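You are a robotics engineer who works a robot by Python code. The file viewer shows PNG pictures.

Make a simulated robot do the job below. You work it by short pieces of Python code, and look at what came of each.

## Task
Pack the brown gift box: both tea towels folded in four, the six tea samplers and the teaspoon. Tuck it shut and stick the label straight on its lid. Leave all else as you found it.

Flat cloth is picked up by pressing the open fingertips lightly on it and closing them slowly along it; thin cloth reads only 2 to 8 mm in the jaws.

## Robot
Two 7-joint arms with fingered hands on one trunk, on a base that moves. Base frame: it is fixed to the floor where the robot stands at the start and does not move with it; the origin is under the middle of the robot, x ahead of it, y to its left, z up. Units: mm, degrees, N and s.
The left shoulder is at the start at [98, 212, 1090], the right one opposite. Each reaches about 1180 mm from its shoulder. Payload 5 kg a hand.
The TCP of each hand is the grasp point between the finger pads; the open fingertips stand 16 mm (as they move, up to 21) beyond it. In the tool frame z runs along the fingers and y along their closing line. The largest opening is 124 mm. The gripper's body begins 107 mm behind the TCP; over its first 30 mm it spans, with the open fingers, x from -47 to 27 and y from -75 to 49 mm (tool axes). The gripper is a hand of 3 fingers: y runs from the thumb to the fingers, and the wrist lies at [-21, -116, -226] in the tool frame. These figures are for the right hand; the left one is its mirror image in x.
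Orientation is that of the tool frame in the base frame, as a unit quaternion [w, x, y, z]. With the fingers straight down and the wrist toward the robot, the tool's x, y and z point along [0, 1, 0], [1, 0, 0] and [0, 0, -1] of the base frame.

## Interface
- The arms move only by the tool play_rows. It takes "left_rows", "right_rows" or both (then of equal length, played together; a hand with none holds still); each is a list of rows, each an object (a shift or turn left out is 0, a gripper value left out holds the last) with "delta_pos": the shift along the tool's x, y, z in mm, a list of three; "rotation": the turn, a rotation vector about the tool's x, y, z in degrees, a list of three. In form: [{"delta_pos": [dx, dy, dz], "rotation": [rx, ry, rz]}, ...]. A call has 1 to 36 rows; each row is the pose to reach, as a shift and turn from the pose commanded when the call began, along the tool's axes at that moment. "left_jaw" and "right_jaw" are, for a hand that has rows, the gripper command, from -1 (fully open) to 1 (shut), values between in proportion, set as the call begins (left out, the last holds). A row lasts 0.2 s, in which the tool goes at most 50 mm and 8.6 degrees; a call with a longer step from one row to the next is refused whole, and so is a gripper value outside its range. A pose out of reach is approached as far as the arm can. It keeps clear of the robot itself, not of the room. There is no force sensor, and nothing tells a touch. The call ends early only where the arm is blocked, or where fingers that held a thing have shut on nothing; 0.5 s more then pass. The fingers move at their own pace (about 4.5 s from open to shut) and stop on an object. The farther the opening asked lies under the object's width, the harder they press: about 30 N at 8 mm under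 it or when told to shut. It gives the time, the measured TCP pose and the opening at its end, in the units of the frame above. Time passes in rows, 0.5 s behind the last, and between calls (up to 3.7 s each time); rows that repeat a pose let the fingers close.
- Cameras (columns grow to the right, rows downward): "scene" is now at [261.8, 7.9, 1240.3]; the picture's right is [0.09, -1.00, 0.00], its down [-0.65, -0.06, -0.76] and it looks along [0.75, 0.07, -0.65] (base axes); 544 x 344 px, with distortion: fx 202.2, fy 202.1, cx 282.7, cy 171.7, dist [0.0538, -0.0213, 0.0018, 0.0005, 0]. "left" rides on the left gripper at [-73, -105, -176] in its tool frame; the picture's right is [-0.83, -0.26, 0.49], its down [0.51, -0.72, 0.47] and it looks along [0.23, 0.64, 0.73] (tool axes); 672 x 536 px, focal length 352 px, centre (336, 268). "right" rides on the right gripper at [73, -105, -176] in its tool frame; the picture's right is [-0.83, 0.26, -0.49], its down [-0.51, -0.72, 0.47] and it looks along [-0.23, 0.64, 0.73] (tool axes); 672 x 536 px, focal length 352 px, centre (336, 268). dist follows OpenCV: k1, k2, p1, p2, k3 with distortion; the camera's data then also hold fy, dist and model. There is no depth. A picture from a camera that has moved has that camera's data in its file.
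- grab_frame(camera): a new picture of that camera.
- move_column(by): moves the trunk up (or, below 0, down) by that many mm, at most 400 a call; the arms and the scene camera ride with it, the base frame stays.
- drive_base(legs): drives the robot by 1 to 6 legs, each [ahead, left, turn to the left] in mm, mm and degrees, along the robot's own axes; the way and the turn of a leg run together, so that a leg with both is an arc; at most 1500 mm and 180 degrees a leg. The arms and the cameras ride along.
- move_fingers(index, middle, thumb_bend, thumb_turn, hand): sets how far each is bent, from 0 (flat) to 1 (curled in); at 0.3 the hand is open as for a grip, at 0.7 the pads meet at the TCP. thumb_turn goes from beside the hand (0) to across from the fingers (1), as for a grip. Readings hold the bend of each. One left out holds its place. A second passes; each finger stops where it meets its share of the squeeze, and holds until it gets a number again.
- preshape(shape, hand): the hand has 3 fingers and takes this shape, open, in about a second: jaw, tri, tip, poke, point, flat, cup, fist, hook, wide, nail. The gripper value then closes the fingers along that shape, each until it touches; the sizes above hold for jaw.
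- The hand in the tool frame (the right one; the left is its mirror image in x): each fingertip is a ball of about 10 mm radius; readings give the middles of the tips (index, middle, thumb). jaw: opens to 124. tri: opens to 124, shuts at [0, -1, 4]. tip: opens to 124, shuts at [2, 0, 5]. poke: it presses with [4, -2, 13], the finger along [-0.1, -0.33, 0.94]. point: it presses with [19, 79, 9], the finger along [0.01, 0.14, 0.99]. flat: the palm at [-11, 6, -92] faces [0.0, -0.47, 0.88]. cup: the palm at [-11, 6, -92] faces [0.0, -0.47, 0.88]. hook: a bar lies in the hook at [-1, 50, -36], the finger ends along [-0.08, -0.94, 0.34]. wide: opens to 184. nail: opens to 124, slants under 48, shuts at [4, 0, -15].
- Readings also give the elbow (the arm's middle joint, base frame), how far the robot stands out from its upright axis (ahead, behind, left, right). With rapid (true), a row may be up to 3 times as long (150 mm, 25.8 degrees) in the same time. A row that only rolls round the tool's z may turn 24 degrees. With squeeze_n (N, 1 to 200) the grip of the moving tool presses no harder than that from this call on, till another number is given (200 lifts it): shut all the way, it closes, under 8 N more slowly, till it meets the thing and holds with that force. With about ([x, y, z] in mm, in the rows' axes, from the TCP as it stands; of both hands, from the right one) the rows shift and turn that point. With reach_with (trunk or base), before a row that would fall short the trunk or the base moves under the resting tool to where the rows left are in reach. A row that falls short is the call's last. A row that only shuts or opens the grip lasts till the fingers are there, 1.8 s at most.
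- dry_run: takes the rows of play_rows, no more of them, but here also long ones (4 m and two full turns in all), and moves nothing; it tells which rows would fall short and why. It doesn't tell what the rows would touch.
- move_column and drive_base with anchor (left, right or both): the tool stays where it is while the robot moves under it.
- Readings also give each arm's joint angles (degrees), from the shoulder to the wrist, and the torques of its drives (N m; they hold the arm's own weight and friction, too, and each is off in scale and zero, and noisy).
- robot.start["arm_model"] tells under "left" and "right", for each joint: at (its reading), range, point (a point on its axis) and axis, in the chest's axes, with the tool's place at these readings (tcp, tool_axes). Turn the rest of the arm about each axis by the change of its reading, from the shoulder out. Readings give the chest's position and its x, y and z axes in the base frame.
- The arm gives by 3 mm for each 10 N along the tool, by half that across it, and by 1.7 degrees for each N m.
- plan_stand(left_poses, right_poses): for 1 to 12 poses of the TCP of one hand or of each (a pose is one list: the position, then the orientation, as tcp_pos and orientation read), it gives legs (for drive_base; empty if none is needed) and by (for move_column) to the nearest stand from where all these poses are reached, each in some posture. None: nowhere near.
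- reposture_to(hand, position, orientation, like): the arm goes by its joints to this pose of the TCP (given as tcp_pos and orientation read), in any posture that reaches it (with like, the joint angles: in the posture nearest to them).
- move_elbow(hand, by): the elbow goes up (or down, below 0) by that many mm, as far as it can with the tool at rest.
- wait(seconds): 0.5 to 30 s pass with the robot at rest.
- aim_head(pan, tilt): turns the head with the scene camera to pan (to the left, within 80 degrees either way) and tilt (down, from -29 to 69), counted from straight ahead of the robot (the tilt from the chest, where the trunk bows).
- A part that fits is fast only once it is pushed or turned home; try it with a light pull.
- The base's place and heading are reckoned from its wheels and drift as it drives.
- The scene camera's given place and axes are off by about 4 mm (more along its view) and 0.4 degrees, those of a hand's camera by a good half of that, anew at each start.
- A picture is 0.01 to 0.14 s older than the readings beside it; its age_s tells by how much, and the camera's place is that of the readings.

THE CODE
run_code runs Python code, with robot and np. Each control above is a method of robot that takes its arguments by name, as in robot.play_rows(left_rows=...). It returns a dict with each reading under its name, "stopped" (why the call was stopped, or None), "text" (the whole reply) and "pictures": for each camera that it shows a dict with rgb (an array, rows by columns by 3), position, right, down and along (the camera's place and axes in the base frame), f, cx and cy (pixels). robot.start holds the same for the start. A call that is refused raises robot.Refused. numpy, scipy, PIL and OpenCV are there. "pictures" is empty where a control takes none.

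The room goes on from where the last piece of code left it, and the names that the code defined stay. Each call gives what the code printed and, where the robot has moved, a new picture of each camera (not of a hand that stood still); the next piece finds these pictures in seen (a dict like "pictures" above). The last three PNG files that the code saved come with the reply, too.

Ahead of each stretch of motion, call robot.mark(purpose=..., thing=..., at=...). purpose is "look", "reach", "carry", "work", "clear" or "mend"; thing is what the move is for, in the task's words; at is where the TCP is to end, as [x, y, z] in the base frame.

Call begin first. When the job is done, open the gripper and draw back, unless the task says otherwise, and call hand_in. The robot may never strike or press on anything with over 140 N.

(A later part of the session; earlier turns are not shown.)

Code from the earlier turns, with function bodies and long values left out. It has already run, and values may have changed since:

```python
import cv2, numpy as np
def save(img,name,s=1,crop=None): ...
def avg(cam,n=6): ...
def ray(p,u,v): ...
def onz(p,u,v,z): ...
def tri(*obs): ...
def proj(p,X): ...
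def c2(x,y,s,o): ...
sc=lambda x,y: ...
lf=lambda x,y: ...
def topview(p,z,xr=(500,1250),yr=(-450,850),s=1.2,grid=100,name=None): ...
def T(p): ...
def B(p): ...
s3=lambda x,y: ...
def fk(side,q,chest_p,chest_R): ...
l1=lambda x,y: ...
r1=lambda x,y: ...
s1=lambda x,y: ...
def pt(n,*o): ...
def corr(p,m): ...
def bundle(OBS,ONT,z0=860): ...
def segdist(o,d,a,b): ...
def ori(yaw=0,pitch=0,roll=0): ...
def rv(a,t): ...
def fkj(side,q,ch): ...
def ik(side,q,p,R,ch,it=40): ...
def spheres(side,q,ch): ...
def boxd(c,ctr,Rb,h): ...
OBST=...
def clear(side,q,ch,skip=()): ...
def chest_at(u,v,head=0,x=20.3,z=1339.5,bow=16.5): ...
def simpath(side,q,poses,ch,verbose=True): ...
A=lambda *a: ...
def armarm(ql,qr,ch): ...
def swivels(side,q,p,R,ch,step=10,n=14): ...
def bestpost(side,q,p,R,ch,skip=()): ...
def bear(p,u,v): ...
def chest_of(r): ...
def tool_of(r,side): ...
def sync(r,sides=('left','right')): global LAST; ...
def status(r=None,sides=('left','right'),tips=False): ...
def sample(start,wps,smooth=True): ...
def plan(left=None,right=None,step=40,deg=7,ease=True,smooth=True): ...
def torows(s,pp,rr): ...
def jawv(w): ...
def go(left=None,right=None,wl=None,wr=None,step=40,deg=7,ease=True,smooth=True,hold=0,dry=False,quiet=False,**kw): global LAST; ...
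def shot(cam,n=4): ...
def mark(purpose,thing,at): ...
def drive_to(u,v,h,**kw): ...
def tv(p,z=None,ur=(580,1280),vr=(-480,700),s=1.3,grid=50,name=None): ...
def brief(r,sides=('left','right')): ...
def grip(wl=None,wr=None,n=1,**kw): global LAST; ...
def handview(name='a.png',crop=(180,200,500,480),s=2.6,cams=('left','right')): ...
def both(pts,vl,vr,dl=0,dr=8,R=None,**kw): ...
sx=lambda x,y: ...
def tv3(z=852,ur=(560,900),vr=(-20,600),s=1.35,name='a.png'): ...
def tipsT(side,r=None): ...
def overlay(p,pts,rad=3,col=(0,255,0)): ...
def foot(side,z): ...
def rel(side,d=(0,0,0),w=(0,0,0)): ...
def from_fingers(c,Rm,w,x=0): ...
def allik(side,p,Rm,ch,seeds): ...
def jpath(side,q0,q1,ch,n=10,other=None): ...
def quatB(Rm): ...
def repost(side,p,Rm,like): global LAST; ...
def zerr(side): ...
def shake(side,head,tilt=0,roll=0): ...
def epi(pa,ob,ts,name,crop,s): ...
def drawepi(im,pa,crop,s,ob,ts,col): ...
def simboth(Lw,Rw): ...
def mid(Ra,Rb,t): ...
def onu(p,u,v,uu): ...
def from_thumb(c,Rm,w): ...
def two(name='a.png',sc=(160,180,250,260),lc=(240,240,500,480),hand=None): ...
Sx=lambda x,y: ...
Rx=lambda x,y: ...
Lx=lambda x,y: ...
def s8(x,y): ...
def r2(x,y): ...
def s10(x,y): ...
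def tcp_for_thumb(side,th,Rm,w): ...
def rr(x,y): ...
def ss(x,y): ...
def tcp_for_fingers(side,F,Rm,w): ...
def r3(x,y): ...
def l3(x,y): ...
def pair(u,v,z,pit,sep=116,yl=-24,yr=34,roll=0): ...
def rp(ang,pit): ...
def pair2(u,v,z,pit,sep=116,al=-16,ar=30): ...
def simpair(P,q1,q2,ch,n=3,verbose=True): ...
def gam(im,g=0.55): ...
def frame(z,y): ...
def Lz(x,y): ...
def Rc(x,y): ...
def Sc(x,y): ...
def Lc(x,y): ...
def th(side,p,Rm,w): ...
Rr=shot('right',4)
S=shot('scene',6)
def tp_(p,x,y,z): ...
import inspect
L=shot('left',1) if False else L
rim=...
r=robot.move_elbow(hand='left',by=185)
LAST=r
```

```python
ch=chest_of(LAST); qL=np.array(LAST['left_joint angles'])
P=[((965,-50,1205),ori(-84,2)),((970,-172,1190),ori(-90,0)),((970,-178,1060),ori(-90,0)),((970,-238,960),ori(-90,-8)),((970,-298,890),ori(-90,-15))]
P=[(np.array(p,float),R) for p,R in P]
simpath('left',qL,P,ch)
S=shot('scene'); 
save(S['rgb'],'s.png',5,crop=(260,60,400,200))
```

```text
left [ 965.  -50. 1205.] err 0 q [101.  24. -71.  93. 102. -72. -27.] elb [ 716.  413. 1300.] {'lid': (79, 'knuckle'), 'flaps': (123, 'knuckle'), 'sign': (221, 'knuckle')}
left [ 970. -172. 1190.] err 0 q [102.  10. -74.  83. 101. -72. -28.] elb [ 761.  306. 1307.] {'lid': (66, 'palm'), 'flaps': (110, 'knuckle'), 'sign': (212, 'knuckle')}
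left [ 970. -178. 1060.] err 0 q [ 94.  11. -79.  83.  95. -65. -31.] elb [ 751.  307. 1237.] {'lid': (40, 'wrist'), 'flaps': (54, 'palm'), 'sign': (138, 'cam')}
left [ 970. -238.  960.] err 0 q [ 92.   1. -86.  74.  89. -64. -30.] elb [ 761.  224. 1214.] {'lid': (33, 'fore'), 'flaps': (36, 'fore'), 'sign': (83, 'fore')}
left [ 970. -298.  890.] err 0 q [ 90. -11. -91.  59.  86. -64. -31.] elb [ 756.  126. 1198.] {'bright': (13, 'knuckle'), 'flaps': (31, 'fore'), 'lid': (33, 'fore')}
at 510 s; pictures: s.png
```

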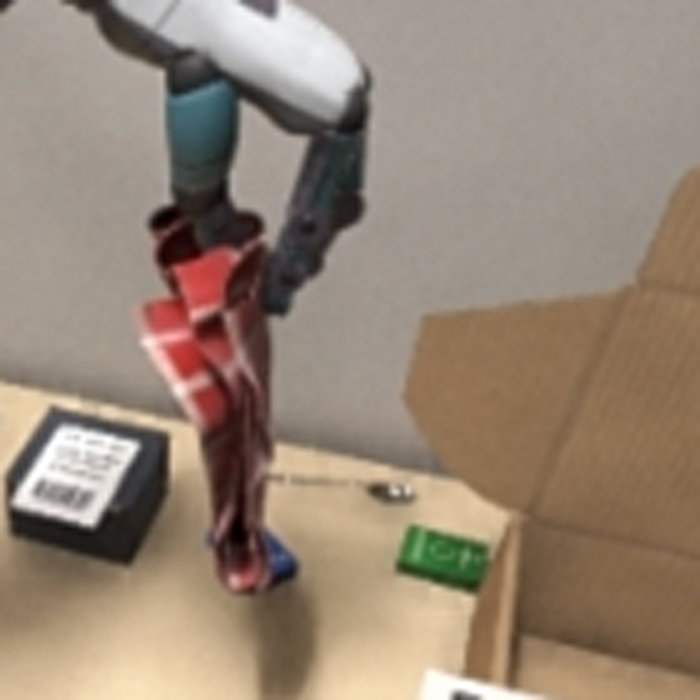

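```python
go(left=[P[0],(np.array([970,-172,1195.]),ori(-90,0))],step=30)
L=shot('left'); S=shot('scene')
save(L['rgb'],'l.png',2); save(S['rgb'],'s.png',5,crop=(330,60,520,240))
```

```text
t 513.0 stopped None base [296.9, 21.1, 20.6] chest [ 313.   -33.  1340.5]
left tcp [ 970.3 -171.7 1194.4] err [ 0.3  0.3 -0.6] [-0.1 -0.2  0.1] w 0.0 elb [ 760.4  306.6 1310.1] q [102.  10. -74.  83. 101. -72. -28.] {'lid': (67, 'knuckle'), 'flaps': (113, 'knuckle'), 'sign': (214, 'knuckle')}
at 514 s; pictures: scene, left, l.png, s.png
```

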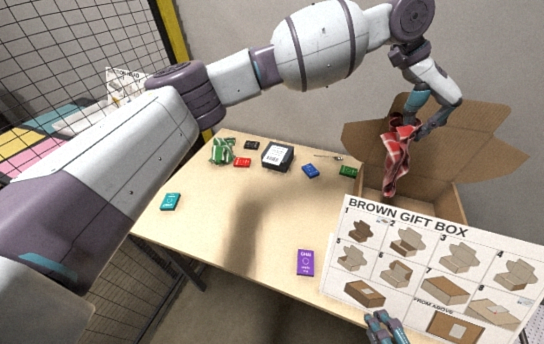

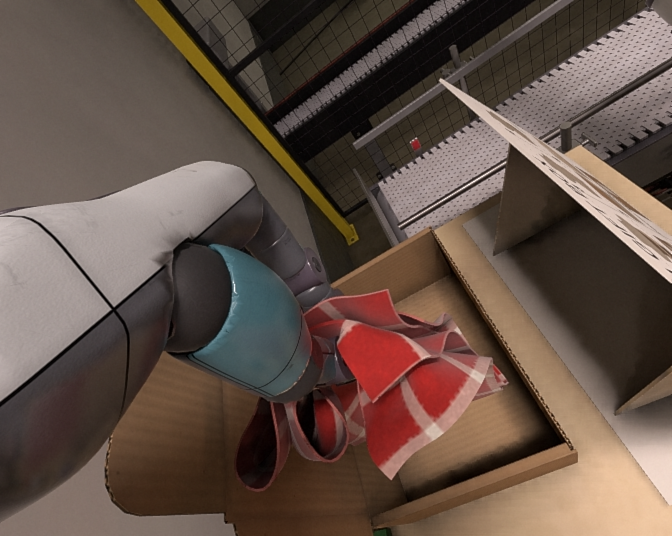

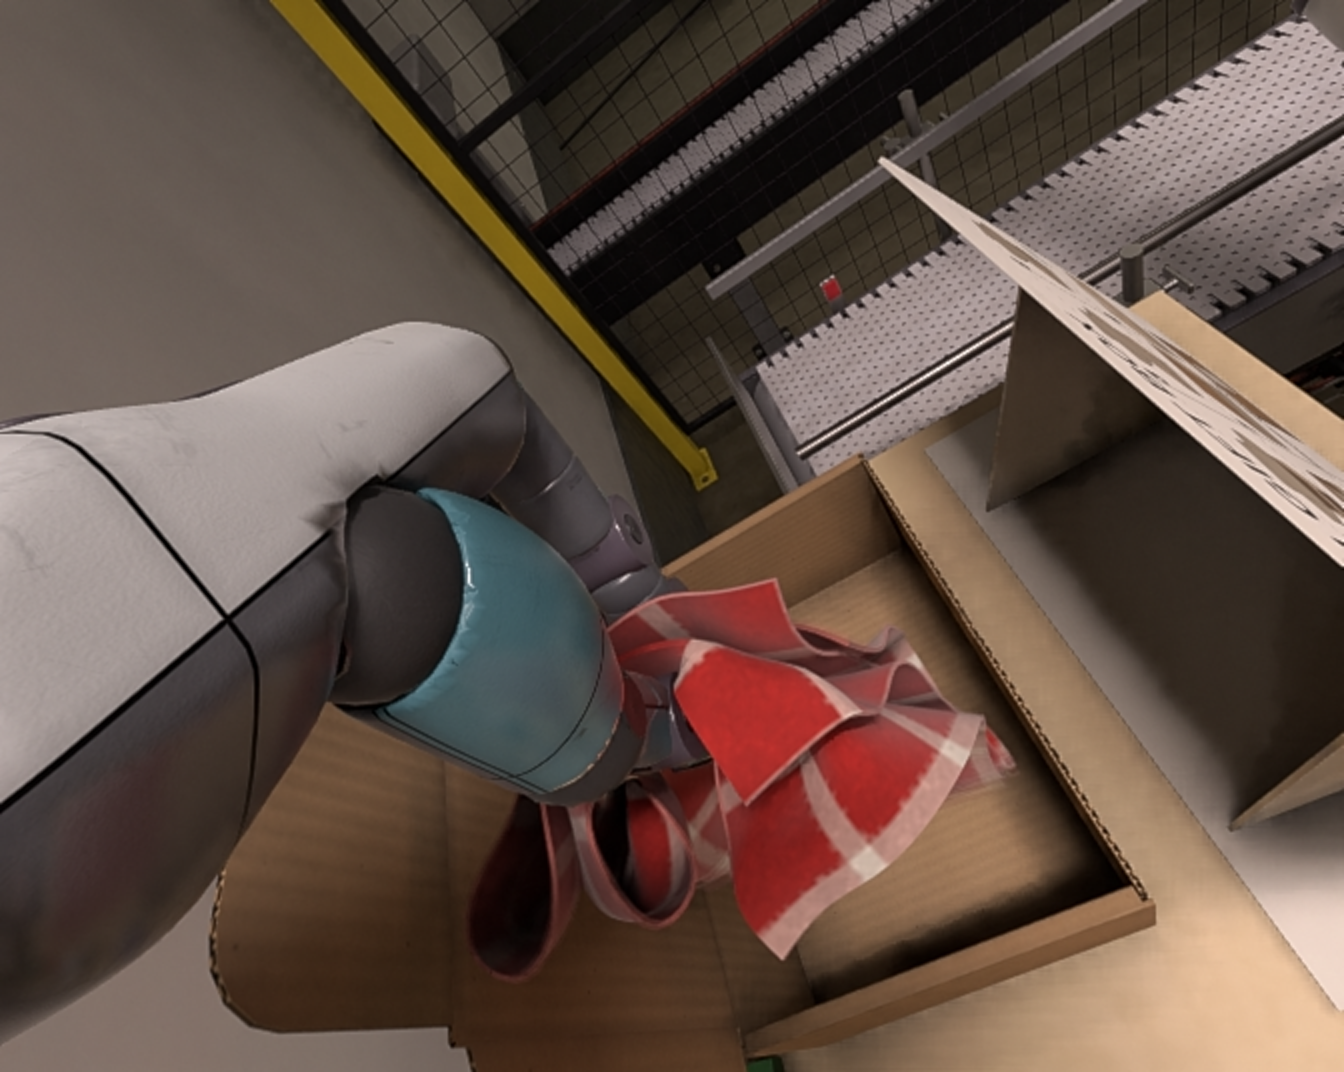

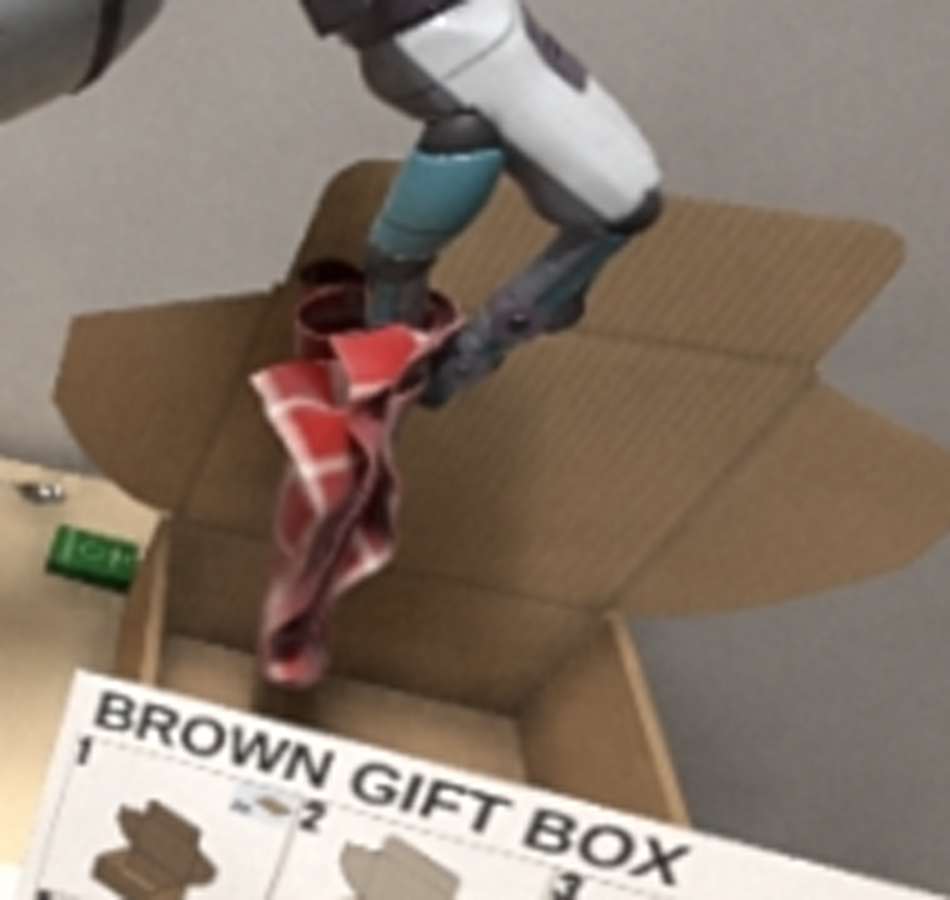

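```python
pt('loop near',(L,1015/2,768/2),(S,330+297/5,60+683/5))
pt('corner',(L,782/2,957/2),(S,330+252/5,60+378/5))
print(tp_(L,1155/2,903/2,975),tp_(L,862/2,457/2,975),tp_(L,745/2,1035/2,975))
pt('backleft rim',(L,745/2,1035/2),(S,330+163/5,60+520/5))
```

```text
loop near [ 894.8 -164.2 1029.9] [9.9, 9.9]
corner [ 968.  -100.6 1177.8] [0.8, 0.8]
[876. -97. 975.] [ 874. -388.  975.] [1076. -107.  975.]
backleft rim [1073.9 -105.4  979.4] [1.5, 1.5]
at 514 s; pictures: none, as the robot has not moved
```

```python
ch=chest_of(LAST); qL=np.array(LAST['left_joint angles'])
P=[((972,-152,1110),ori(-91,0)),((972,-152,1045),ori(-91,0)),((972,-205,985),ori(-91,-5)),((972,-258,930),ori(-91,-11)),((972,-297,892),ori(-91,-16))]
P=[(np.array(p,float),R) for p,R in P]
simpath('left',qL,P,ch)
go(left=P[:3],step=22)
L=shot('left'); S=shot('scene')
save(L['rgb'],'l.png',2); save(S['rgb'],'s.png',5,crop=(330,60,520,240))
```

```text
left [ 972. -152. 1110.] err 0 q [ 97.  13. -76.  85.  98. -69. -33.] elb [ 750.  325. 1262.] {'lid': (50, 'wrist'), 'flaps': (65, 'knuckle'), 'sign': (170, 'knuckle')}
left [ 972. -152. 1045.] err 0 q [ 93.  13. -78.  84.  96. -65. -35.] elb [ 743.  325. 1228.] {'lid': (45, 'wrist'), 'flaps': (52, 'wrist'), 'sign': (129, 'cam')}
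left [ 972. -205.  985.] err 0 q [ 92.   5. -83.  77.  91. -64. -33.] elb [ 755.  263. 1216.] {'lid': (29, 'fore'), 'flaps': (34, 'wrist'), 'bleft': (89, 'thumb')}
left [ 972. -258.  930.] err 0 q [ 91.  -4. -88.  68.  88. -64. -32.] elb [ 761.  187. 1207.] {'flaps': (28, 'fore'), 'lid': (30, 'fore'), 'sign': (64, 'fore')}
left [ 972. -297.  892.] err 0 q [ 90. -12. -91.  58.  86. -65. -33.] elb [ 755.  120. 1201.] {'bright': (12, 'knuckle'), 'flaps': (28, 'fore'), 'lid': (30, 'fore')}
t 517.2 stopped None base [296.9, 21.0, 20.6] chest [ 312.7  -33.4 1340.7]
left tcp [ 971.7 -204.9  984.3] err [-0.3  0.1 -0.7] [-0.1 -0.2  0.1] w 0.0 elb [ 755.7  263.8 1216. ] q [ 92.   6. -84.  78.  91. -64. -33.] {'lid': (30, 'fore'), 'flaps': (34, 'wrist'), 'bleft': (88, 'thumb')}
at 518 s; pictures: scene, left, l.png, s.png
```

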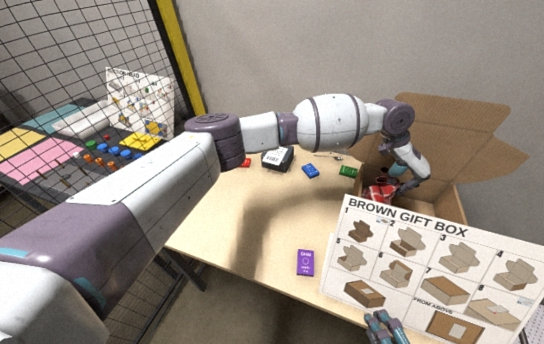

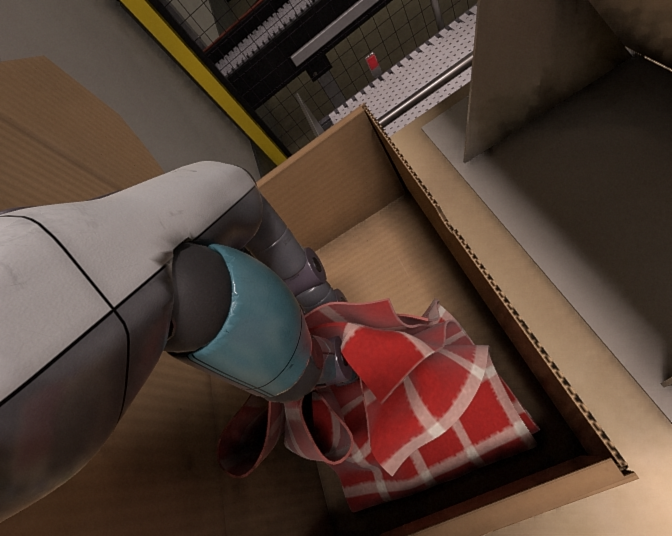

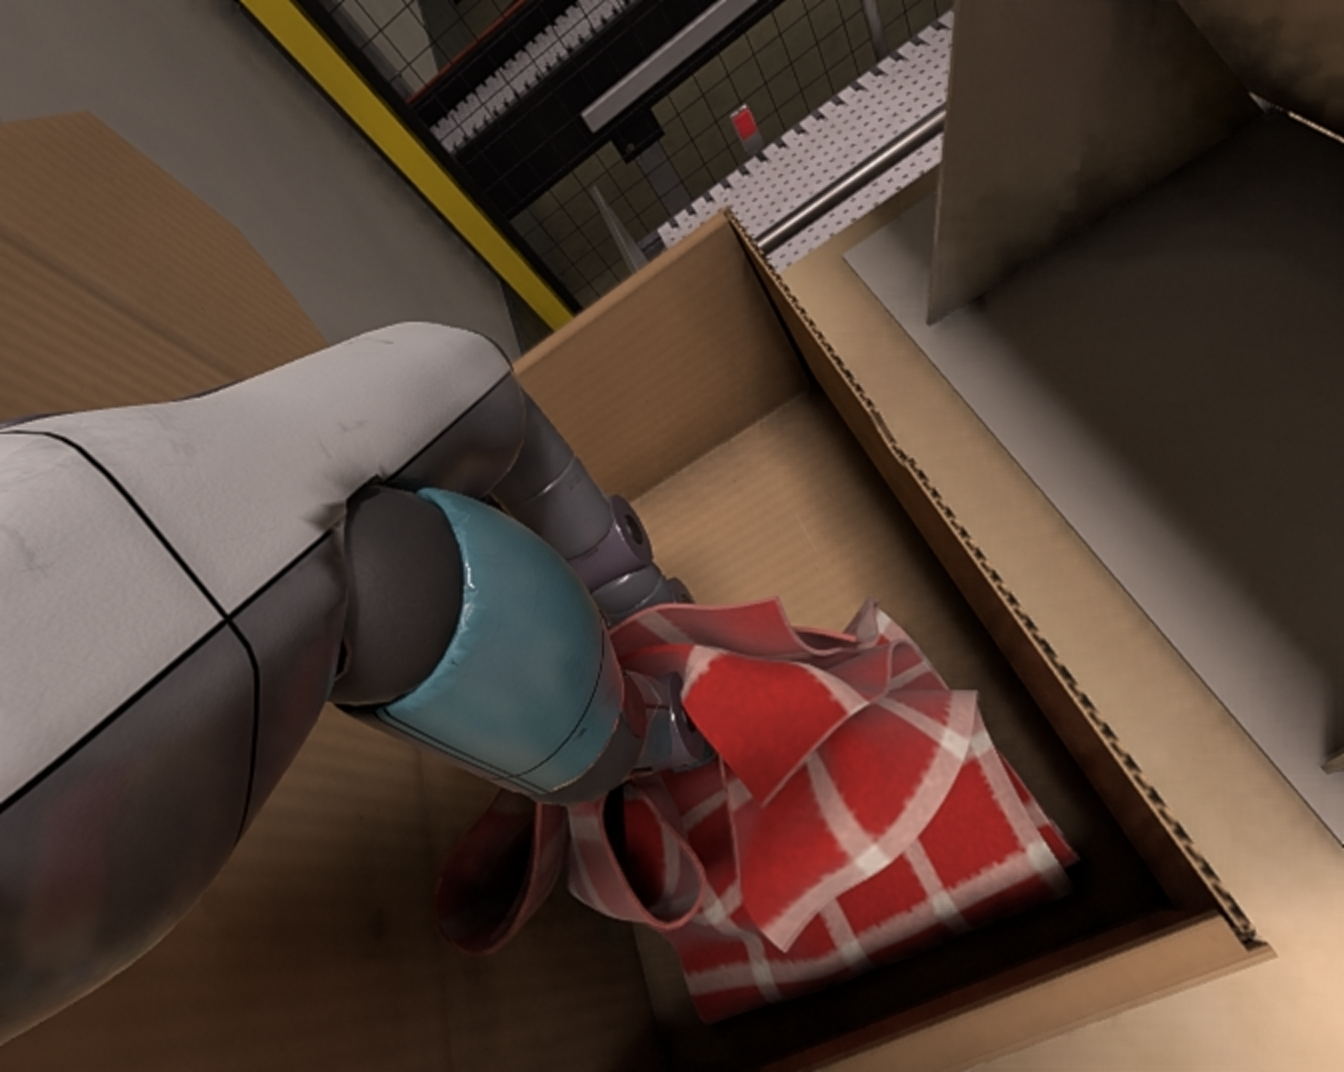

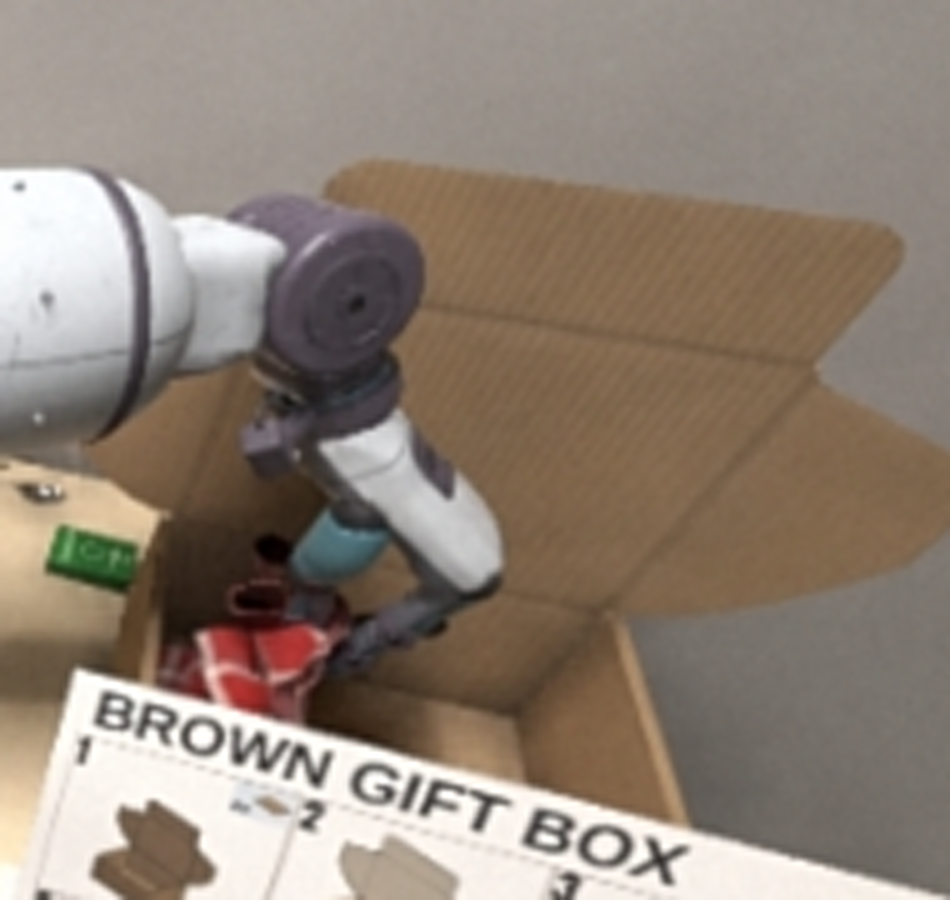

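```python
print(tp_(L,1075/2,865/2,868),tp_(L,705/2,1020/2,868))
print(tp_(L,1275/2,955/2,975),tp_(L,727/2,208/2,975))
go(left=P[3:],step=18)
L=shot('left'); 
save(gam(L['rgb'],0.7),'l.png',2)
```

```text
[ 898. -129.  868.] [1049. -131.  868.]
[877. -99. 975.] [ 875. -392.  975.]
t 520.0 stopped None base [296.9, 21.0, 20.6] chest [ 313.1  -33.3 1340.2]
left tcp [ 971.8 -296.7  892. ] err [-0.2  0.3  0. ] [ 0.1  0.1 -0. ] w 0.0 elb [ 755.1  120.  1198.7] q [ 90. -12. -91.  58.  86. -66. -32.] {'bright': (13, 'knuckle'), 'flaps': (28, 'fore'), 'lid': (30, 'fore')}
at 520 s; pictures: scene, left, l.png
```

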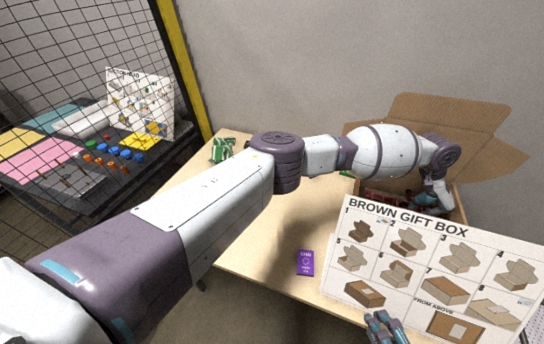

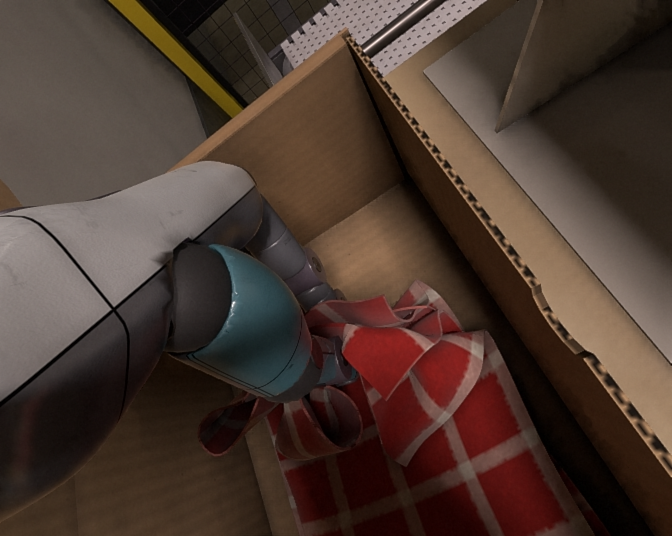

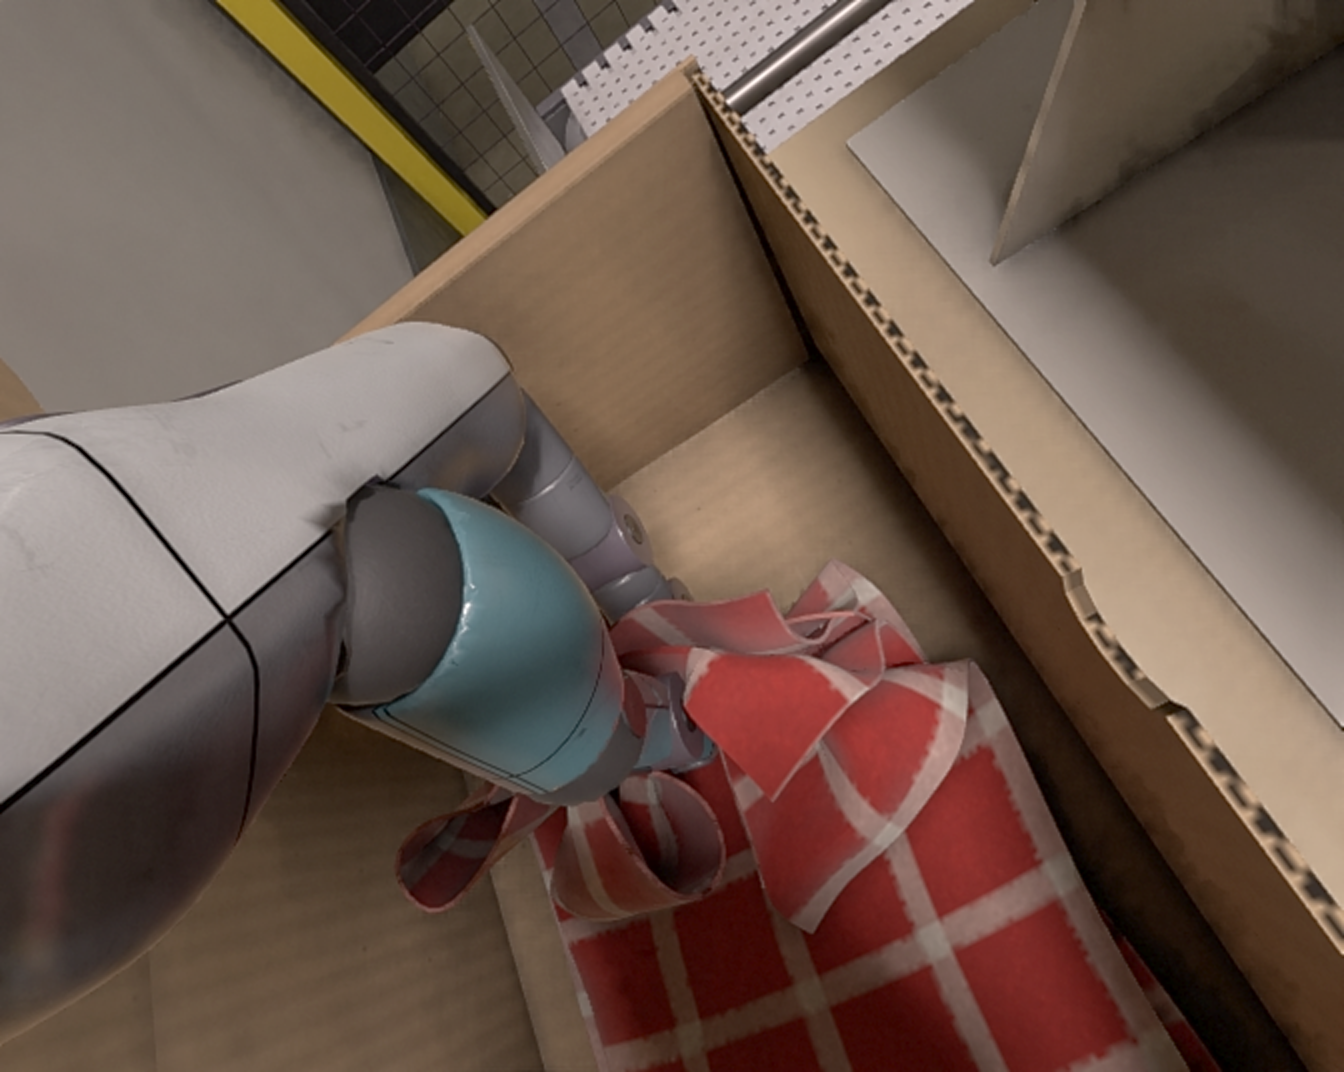

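```python
ch=chest_of(LAST); qL=np.array(LAST['left_joint angles'])
P=[((972,-305,885),ori(-91,-5)),((968,-316,886),ori(-91,10))]
P=[(np.array(p,float),R) for p,R in P]
simpath('left',qL,P,ch)
mark('clear','red tea towel',(968,-316,886))
go(left=P[:1],step=8,deg=4)
go(left=P[1:],wl=46,step=4,deg=2.5)
L=shot('left'); print(tipsT('left'))
save(gam(L['rgb'],0.7),'l.png',2)
```

```text
left [ 972. -305.  885.] err 0 q [ 86.  -7. -87.  62.  87. -59. -37.] elb [ 748.  155. 1168.] {'bright': (20, 'knuckle'), 'flaps': (27, 'fore'), 'lid': (29, 'fore')}
left [ 968. -316.  886.] err 0 q [ 79.  -2. -80.  66.  92. -51. -46.] elb [ 728.  191. 1121.] {'flaps': (30, 'fore'), 'bright': (31, 'knuckle'), 'lid': (32, 'fore')}
t 521.3 stopped None base [296.9, 21.0, 20.6] chest [ 314.   -33.2 1339. ]
left tcp [ 972.  -303.8  884.8] err [ 0.   1.2 -0.2] [ 0.1  0.1 -0.2] w 0.0 elb [ 750.2  156.7 1169.9] q [ 86.  -7. -87.  62.  88. -58. -37.] {'bright': (20, 'knuckle'), 'flaps': (27, 'fore'), 'lid': (29, 'fore')}
t 523.2 stopped None base [296.9, 21.0, 20.6] chest [ 313.   -33.3 1340.1]
left tcp [ 967.8 -315.8  885.7] err [-0.2  0.2 -0.3] [-0.1 -0.2 -0.1] w 47.0 elb [ 734.6  195.3 1135. ] q [ 81.  -2. -84.  66.  96. -48. -46.] {'flaps': (31, 'fore'), 'bright': (31, 'knuckle'), 'lid': (33, 'fore')}
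[[ 958.3 -348.9  887.7]
 [ 981.  -349.8  886.7]
 [ 967.9 -283.   876.5]]
at 523 s; pictures: scene, left, l.png
```

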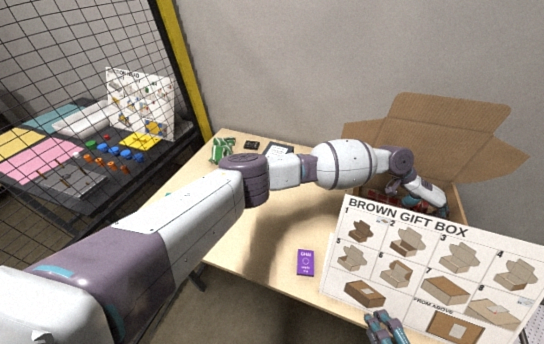

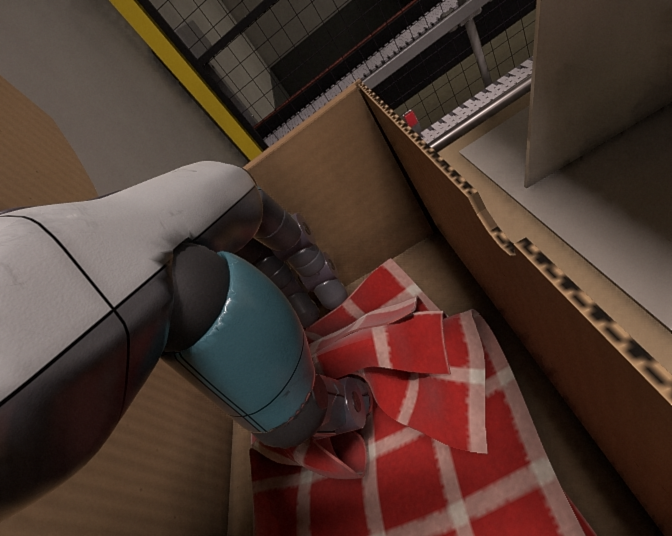

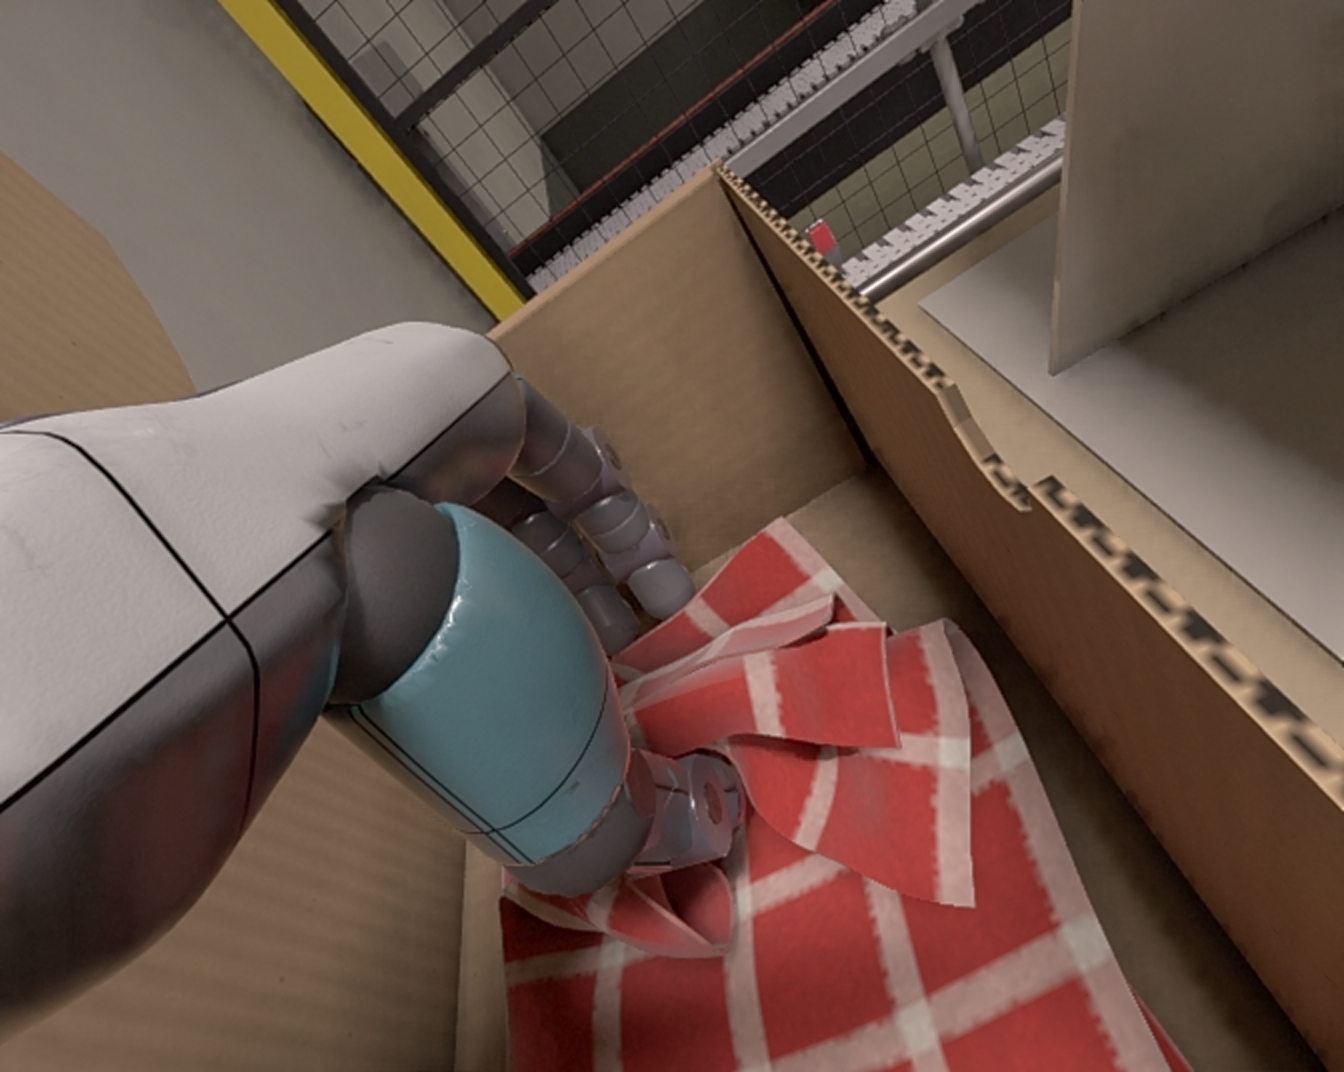

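```python
for n,(x,y,z) in dict(c1=(973,905,880),c2=(897,745,890),c3=(832,597,890),c4=(780,518,862),fold=(945,620,870),edge=(1160,1060,866),far=(725,955,885),faredge=(505,1000,864),farfold=(503,880,870)).items():
    print(n,tp_(L,x/2,y/2,z))
```

```text
c1 [ 917. -234.  880.]
c2 [ 914. -265.  890.]
c3 [ 912. -311.  890.]
c4 [ 918. -381.  862.]
fold [ 890. -302.  870.]
edge [ 902. -205.  866.]
far [ 969. -243.  885.]
faredge [1050. -265.  864.]
farfold [1045. -295.  870.]
at 523 s; pictures: none, as the robot has not moved
```

```python
ch=chest_of(LAST); qL=np.array(LAST['left_joint angles'])
Rr_=ori(-84,14)
P=[th('left',(950,-284,877),ori(-88,12),40),th('left',(934,-303,880),Rr_,30),th('left',(930,-319,888),Rr_,24),th('left',(932,-321,915),Rr_,24)]
simpath('left',qL,P,ch)
for p,R in P:
    print([np.round(p+R@np.array(x)) for x in [(0,58,-45),(16,25,5),(-73,-105,-185)]])
```

```text
left [ 951.  -313.7  887.6] err 0 q [ 81.   1. -85.  72.  93. -44. -39.] elb [ 730.  219. 1130.] {'sign': (34, 'fore'), 'bright': (37, 'knuckle'), 'bfront': (42, 'cam')}
left [ 936.6 -327.4  890.4] err 0 q [ 81.   2. -87.  76.  88. -39. -30.] elb [ 729.  227. 1128.] {'sign': (22, 'fore'), 'bfront': (23, 'thumb'), 'bright': (27, 'knuckle')}
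left [ 932.3 -340.5  897.7] err 0 q [ 81.   1. -87.  76.  87. -39. -29.] elb [ 732.  218. 1132.] {'sign': (13, 'fore'), 'bright': (15, 'knuckle'), 'bfront': (19, 'thumb')}
left [ 934.3 -342.5  924.7] err 0 q [ 83.   1. -87.  78.  87. -40. -27.] elb [ 738.  220. 1146.] {'sign': (15, 'fore'), 'bright': (26, 'knuckle'), 'bfront': (27, 'thumb')}
[array([ 953., -361.,  944.]), array([ 968., -339.,  888.]), array([ 873., -175., 1047.])]
[array([ 941., -373.,  948.]), array([ 955., -351.,  892.]), array([ 849., -189., 1045.])]
[array([ 937., -386.,  955.]), array([ 951., -364.,  899.]), array([ 844., -202., 1052.])]
[array([ 939., -388.,  982.]), array([ 953., -366.,  926.]), array([ 846., -204., 1079.])]
at 523 s; pictures: none, as the robot has not moved
```

```python
Rr_=ori(-95,14)
P=[th('left',(952,-285,877),ori(-93,12),40),th('left',(940,-302,880),Rr_,30),th('left',(938,-315,887),Rr_,22),th('left',(942,-317,915),Rr_,22)]
simpath('left',qL,P,ch)
mark('work','red tea towel: brush its corners flat',P[2][0])
go(left=P[:3],wl=22,step=7,deg=3)
L=shot('left'); print(tipsT('left'))
save(gam(L['rgb'],0.7),'l.png',2)
```

```text
left [ 950.4 -314.7  887.6] err 0 q [ 80.  -1. -83.  69.  97. -48. -48.] elb [ 730.  207. 1127.] {'bright': (35, 'knuckle'), 'sign': (36, 'fore'), 'flaps': (42, 'fore')}
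left [ 937.9 -326.4  890.4] err 0 q [ 79.  -1. -83.  69.  98. -48. -50.] elb [ 726.  204. 1119.] {'bright': (27, 'knuckle'), 'sign': (30, 'fore'), 'bfront': (33, 'knuckle')}
left [ 936.2 -335.5  896.5] err 0 q [ 80.  -2. -83.  69.  98. -48. -49.] elb [ 728.  197. 1122.] {'bright': (18, 'knuckle'), 'sign': (26, 'fore'), 'bfront': (32, 'knuckle')}
left [ 940.2 -337.5  924.5] err 0 q [ 81.  -2. -82.  70.  98. -49. -47.] elb [ 735.  198. 1137.] {'sign': (28, 'fore'), 'bright': (29, 'knuckle'), 'bfront': (45, 'thumb')}
t 525.3 stopped None base [296.9, 21.0, 20.6] chest [ 313.   -33.4 1340.1]
left tcp [ 936.  -335.2  895.6] err [-0.2  0.3 -0.9] [ 0.1  0.2 -0.2] w 12.8 elb [ 727.7  196.  1120.1] q [ 79.  -2. -82.  69.  98. -49. -49.] {'bright': (18, 'knuckle'), 'sign': (25, 'fore'), 'bfront': (31, 'knuckle')}
[[ 927.  -347.1  894.5]
 [ 949.9 -350.2  895.1]
 [ 936.3 -322.4  890.6]]
at 526 s; pictures: scene, left, l.png
```

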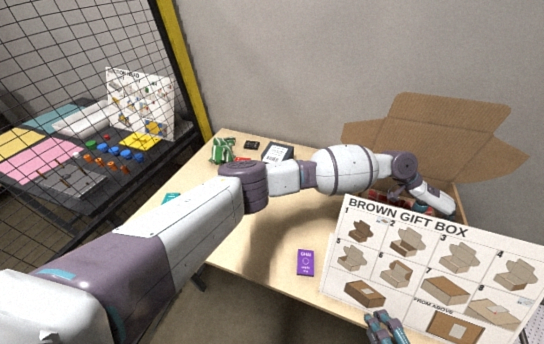

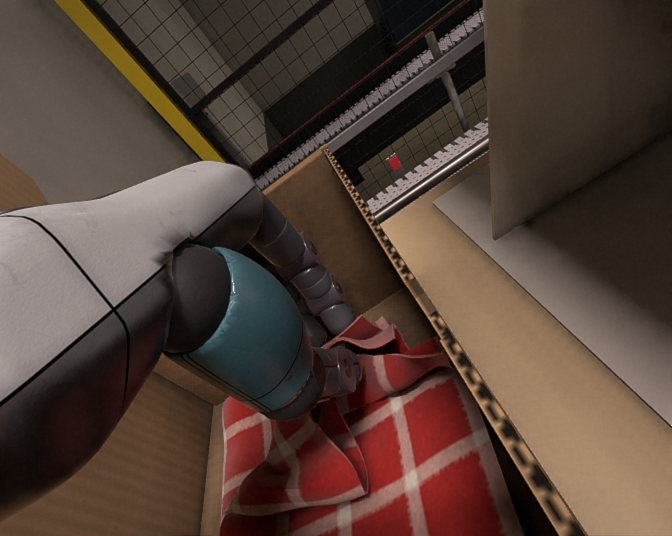

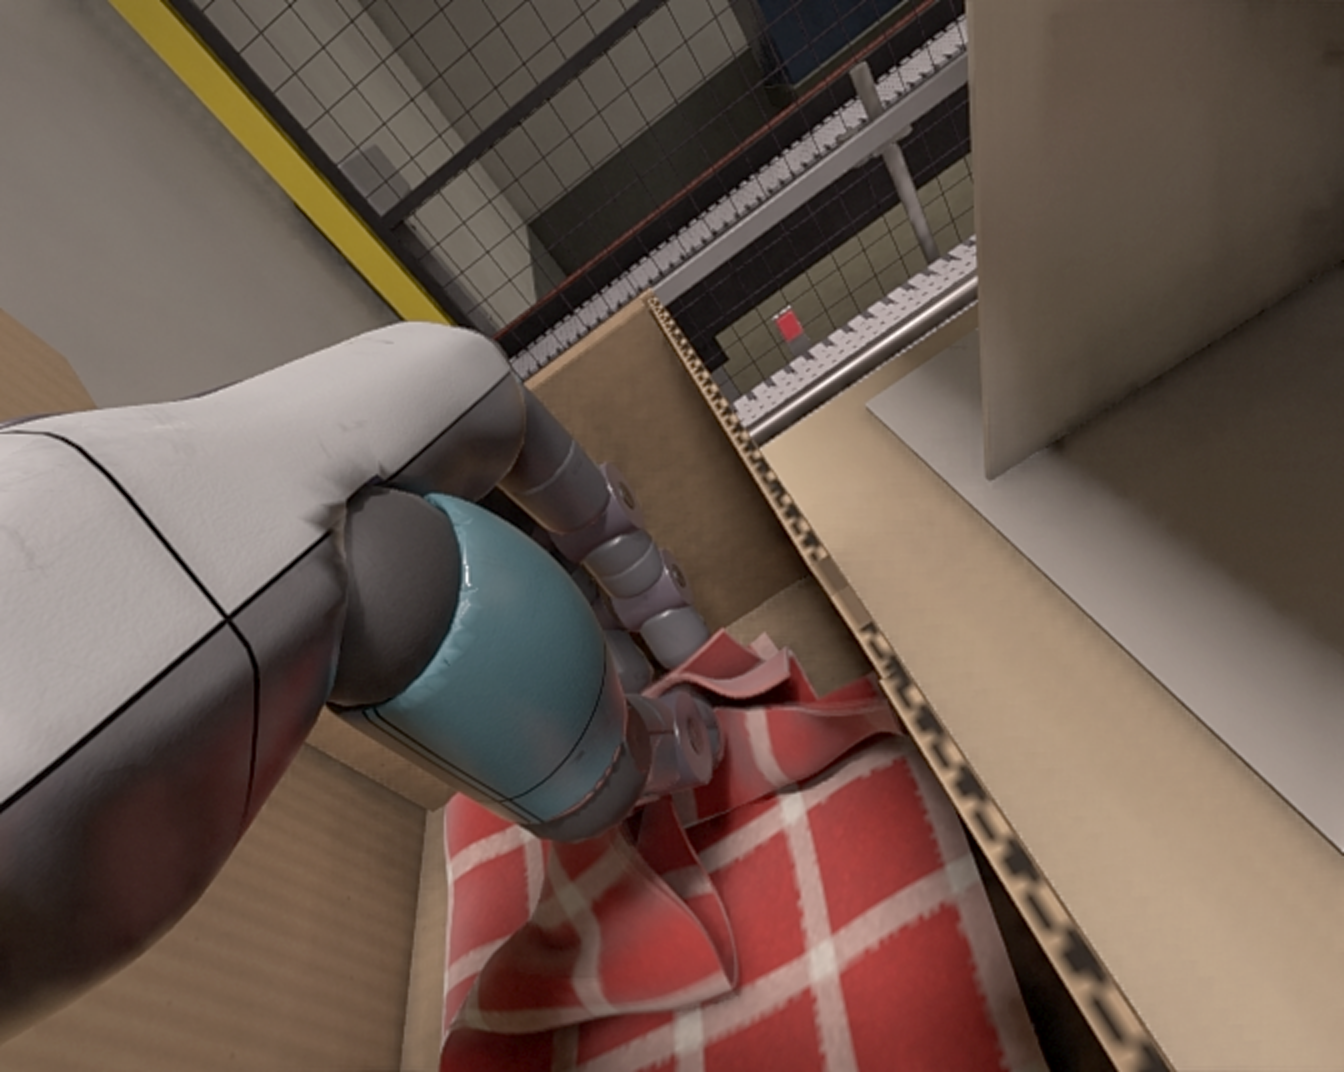

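```python
ch=chest_of(LAST); qL=np.array(LAST['left_joint angles'])
P=[(np.array([940,-336,925.]),ori(-95,12)),(np.array([962,-325,965.]),ori(-93,5))]
simpath('left',qL,P,ch)
mark('look','red tea towel',P[-1][0])
go(left=P,wl=28,step=12,deg=3)
L=shot('left'); print(tipsT('left'))
save(gam(L['rgb'],0.7),'l.png',2)
```

```text
left [ 940. -336.  925.] err 0 q [ 82.  -2. -82.  70.  97. -50. -45.] elb [ 738.  195. 1142.] {'sign': (28, 'fore'), 'bright': (28, 'knuckle'), 'bfront': (45, 'knuckle')}
left [ 962. -325.  965.] err 0 q [ 88.  -4. -84.  69.  95. -55. -38.] elb [ 756.  185. 1191.] {'flaps': (32, 'fore'), 'lid': (34, 'fore'), 'sign': (57, 'fore')}
t 527.8 stopped None base [296.9, 21.0, 20.6] chest [ 313.1  -33.3 1340. ]
left tcp [ 961.8 -324.5  964.8] err [-0.2  0.5 -0.2] [ 0.1  0.1 -0. ] w 29.9 elb [ 761.6  186.9 1208.1] q [ 91.  -4. -88.  69.  99. -52. -39.] {'flaps': (32, 'fore'), 'lid': (34, 'fore'), 'bright': (58, 'knuckle')}
[[ 952.5 -348.6  962.2]
 [ 975.  -349.1  962.4]
 [ 962.6 -299.5  959.5]]
at 528 s; pictures: scene, left, l.png
```

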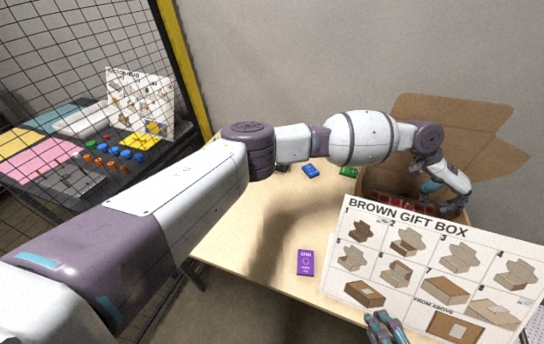

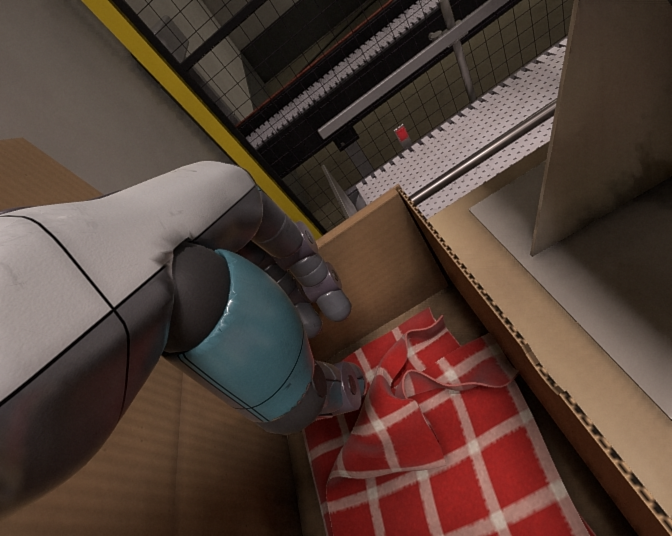

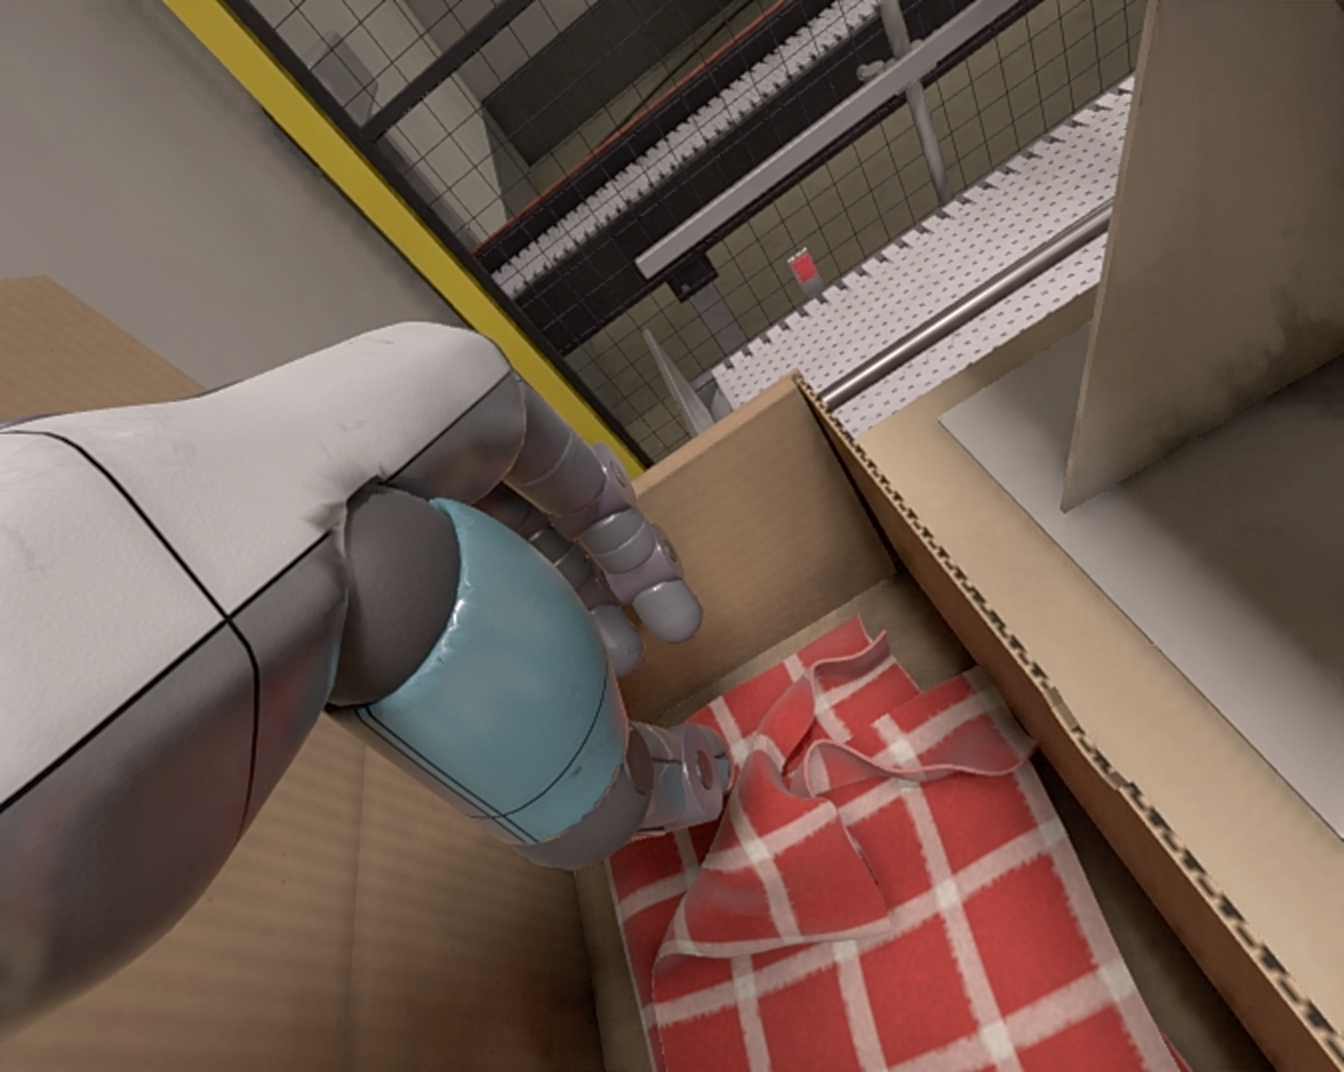

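```python
L=shot('left',8)
Lg=dict(L); Lg['rgb']=gam(L['rgb'],0.65)
tv(Lg,868,(860,1090),(-410,-150),4,25,'t.png')
save(Lg['rgb'],'l.png',5,crop=(290,280,560,536))
```

```text
at 528 s; pictures: t.png, l.png
```

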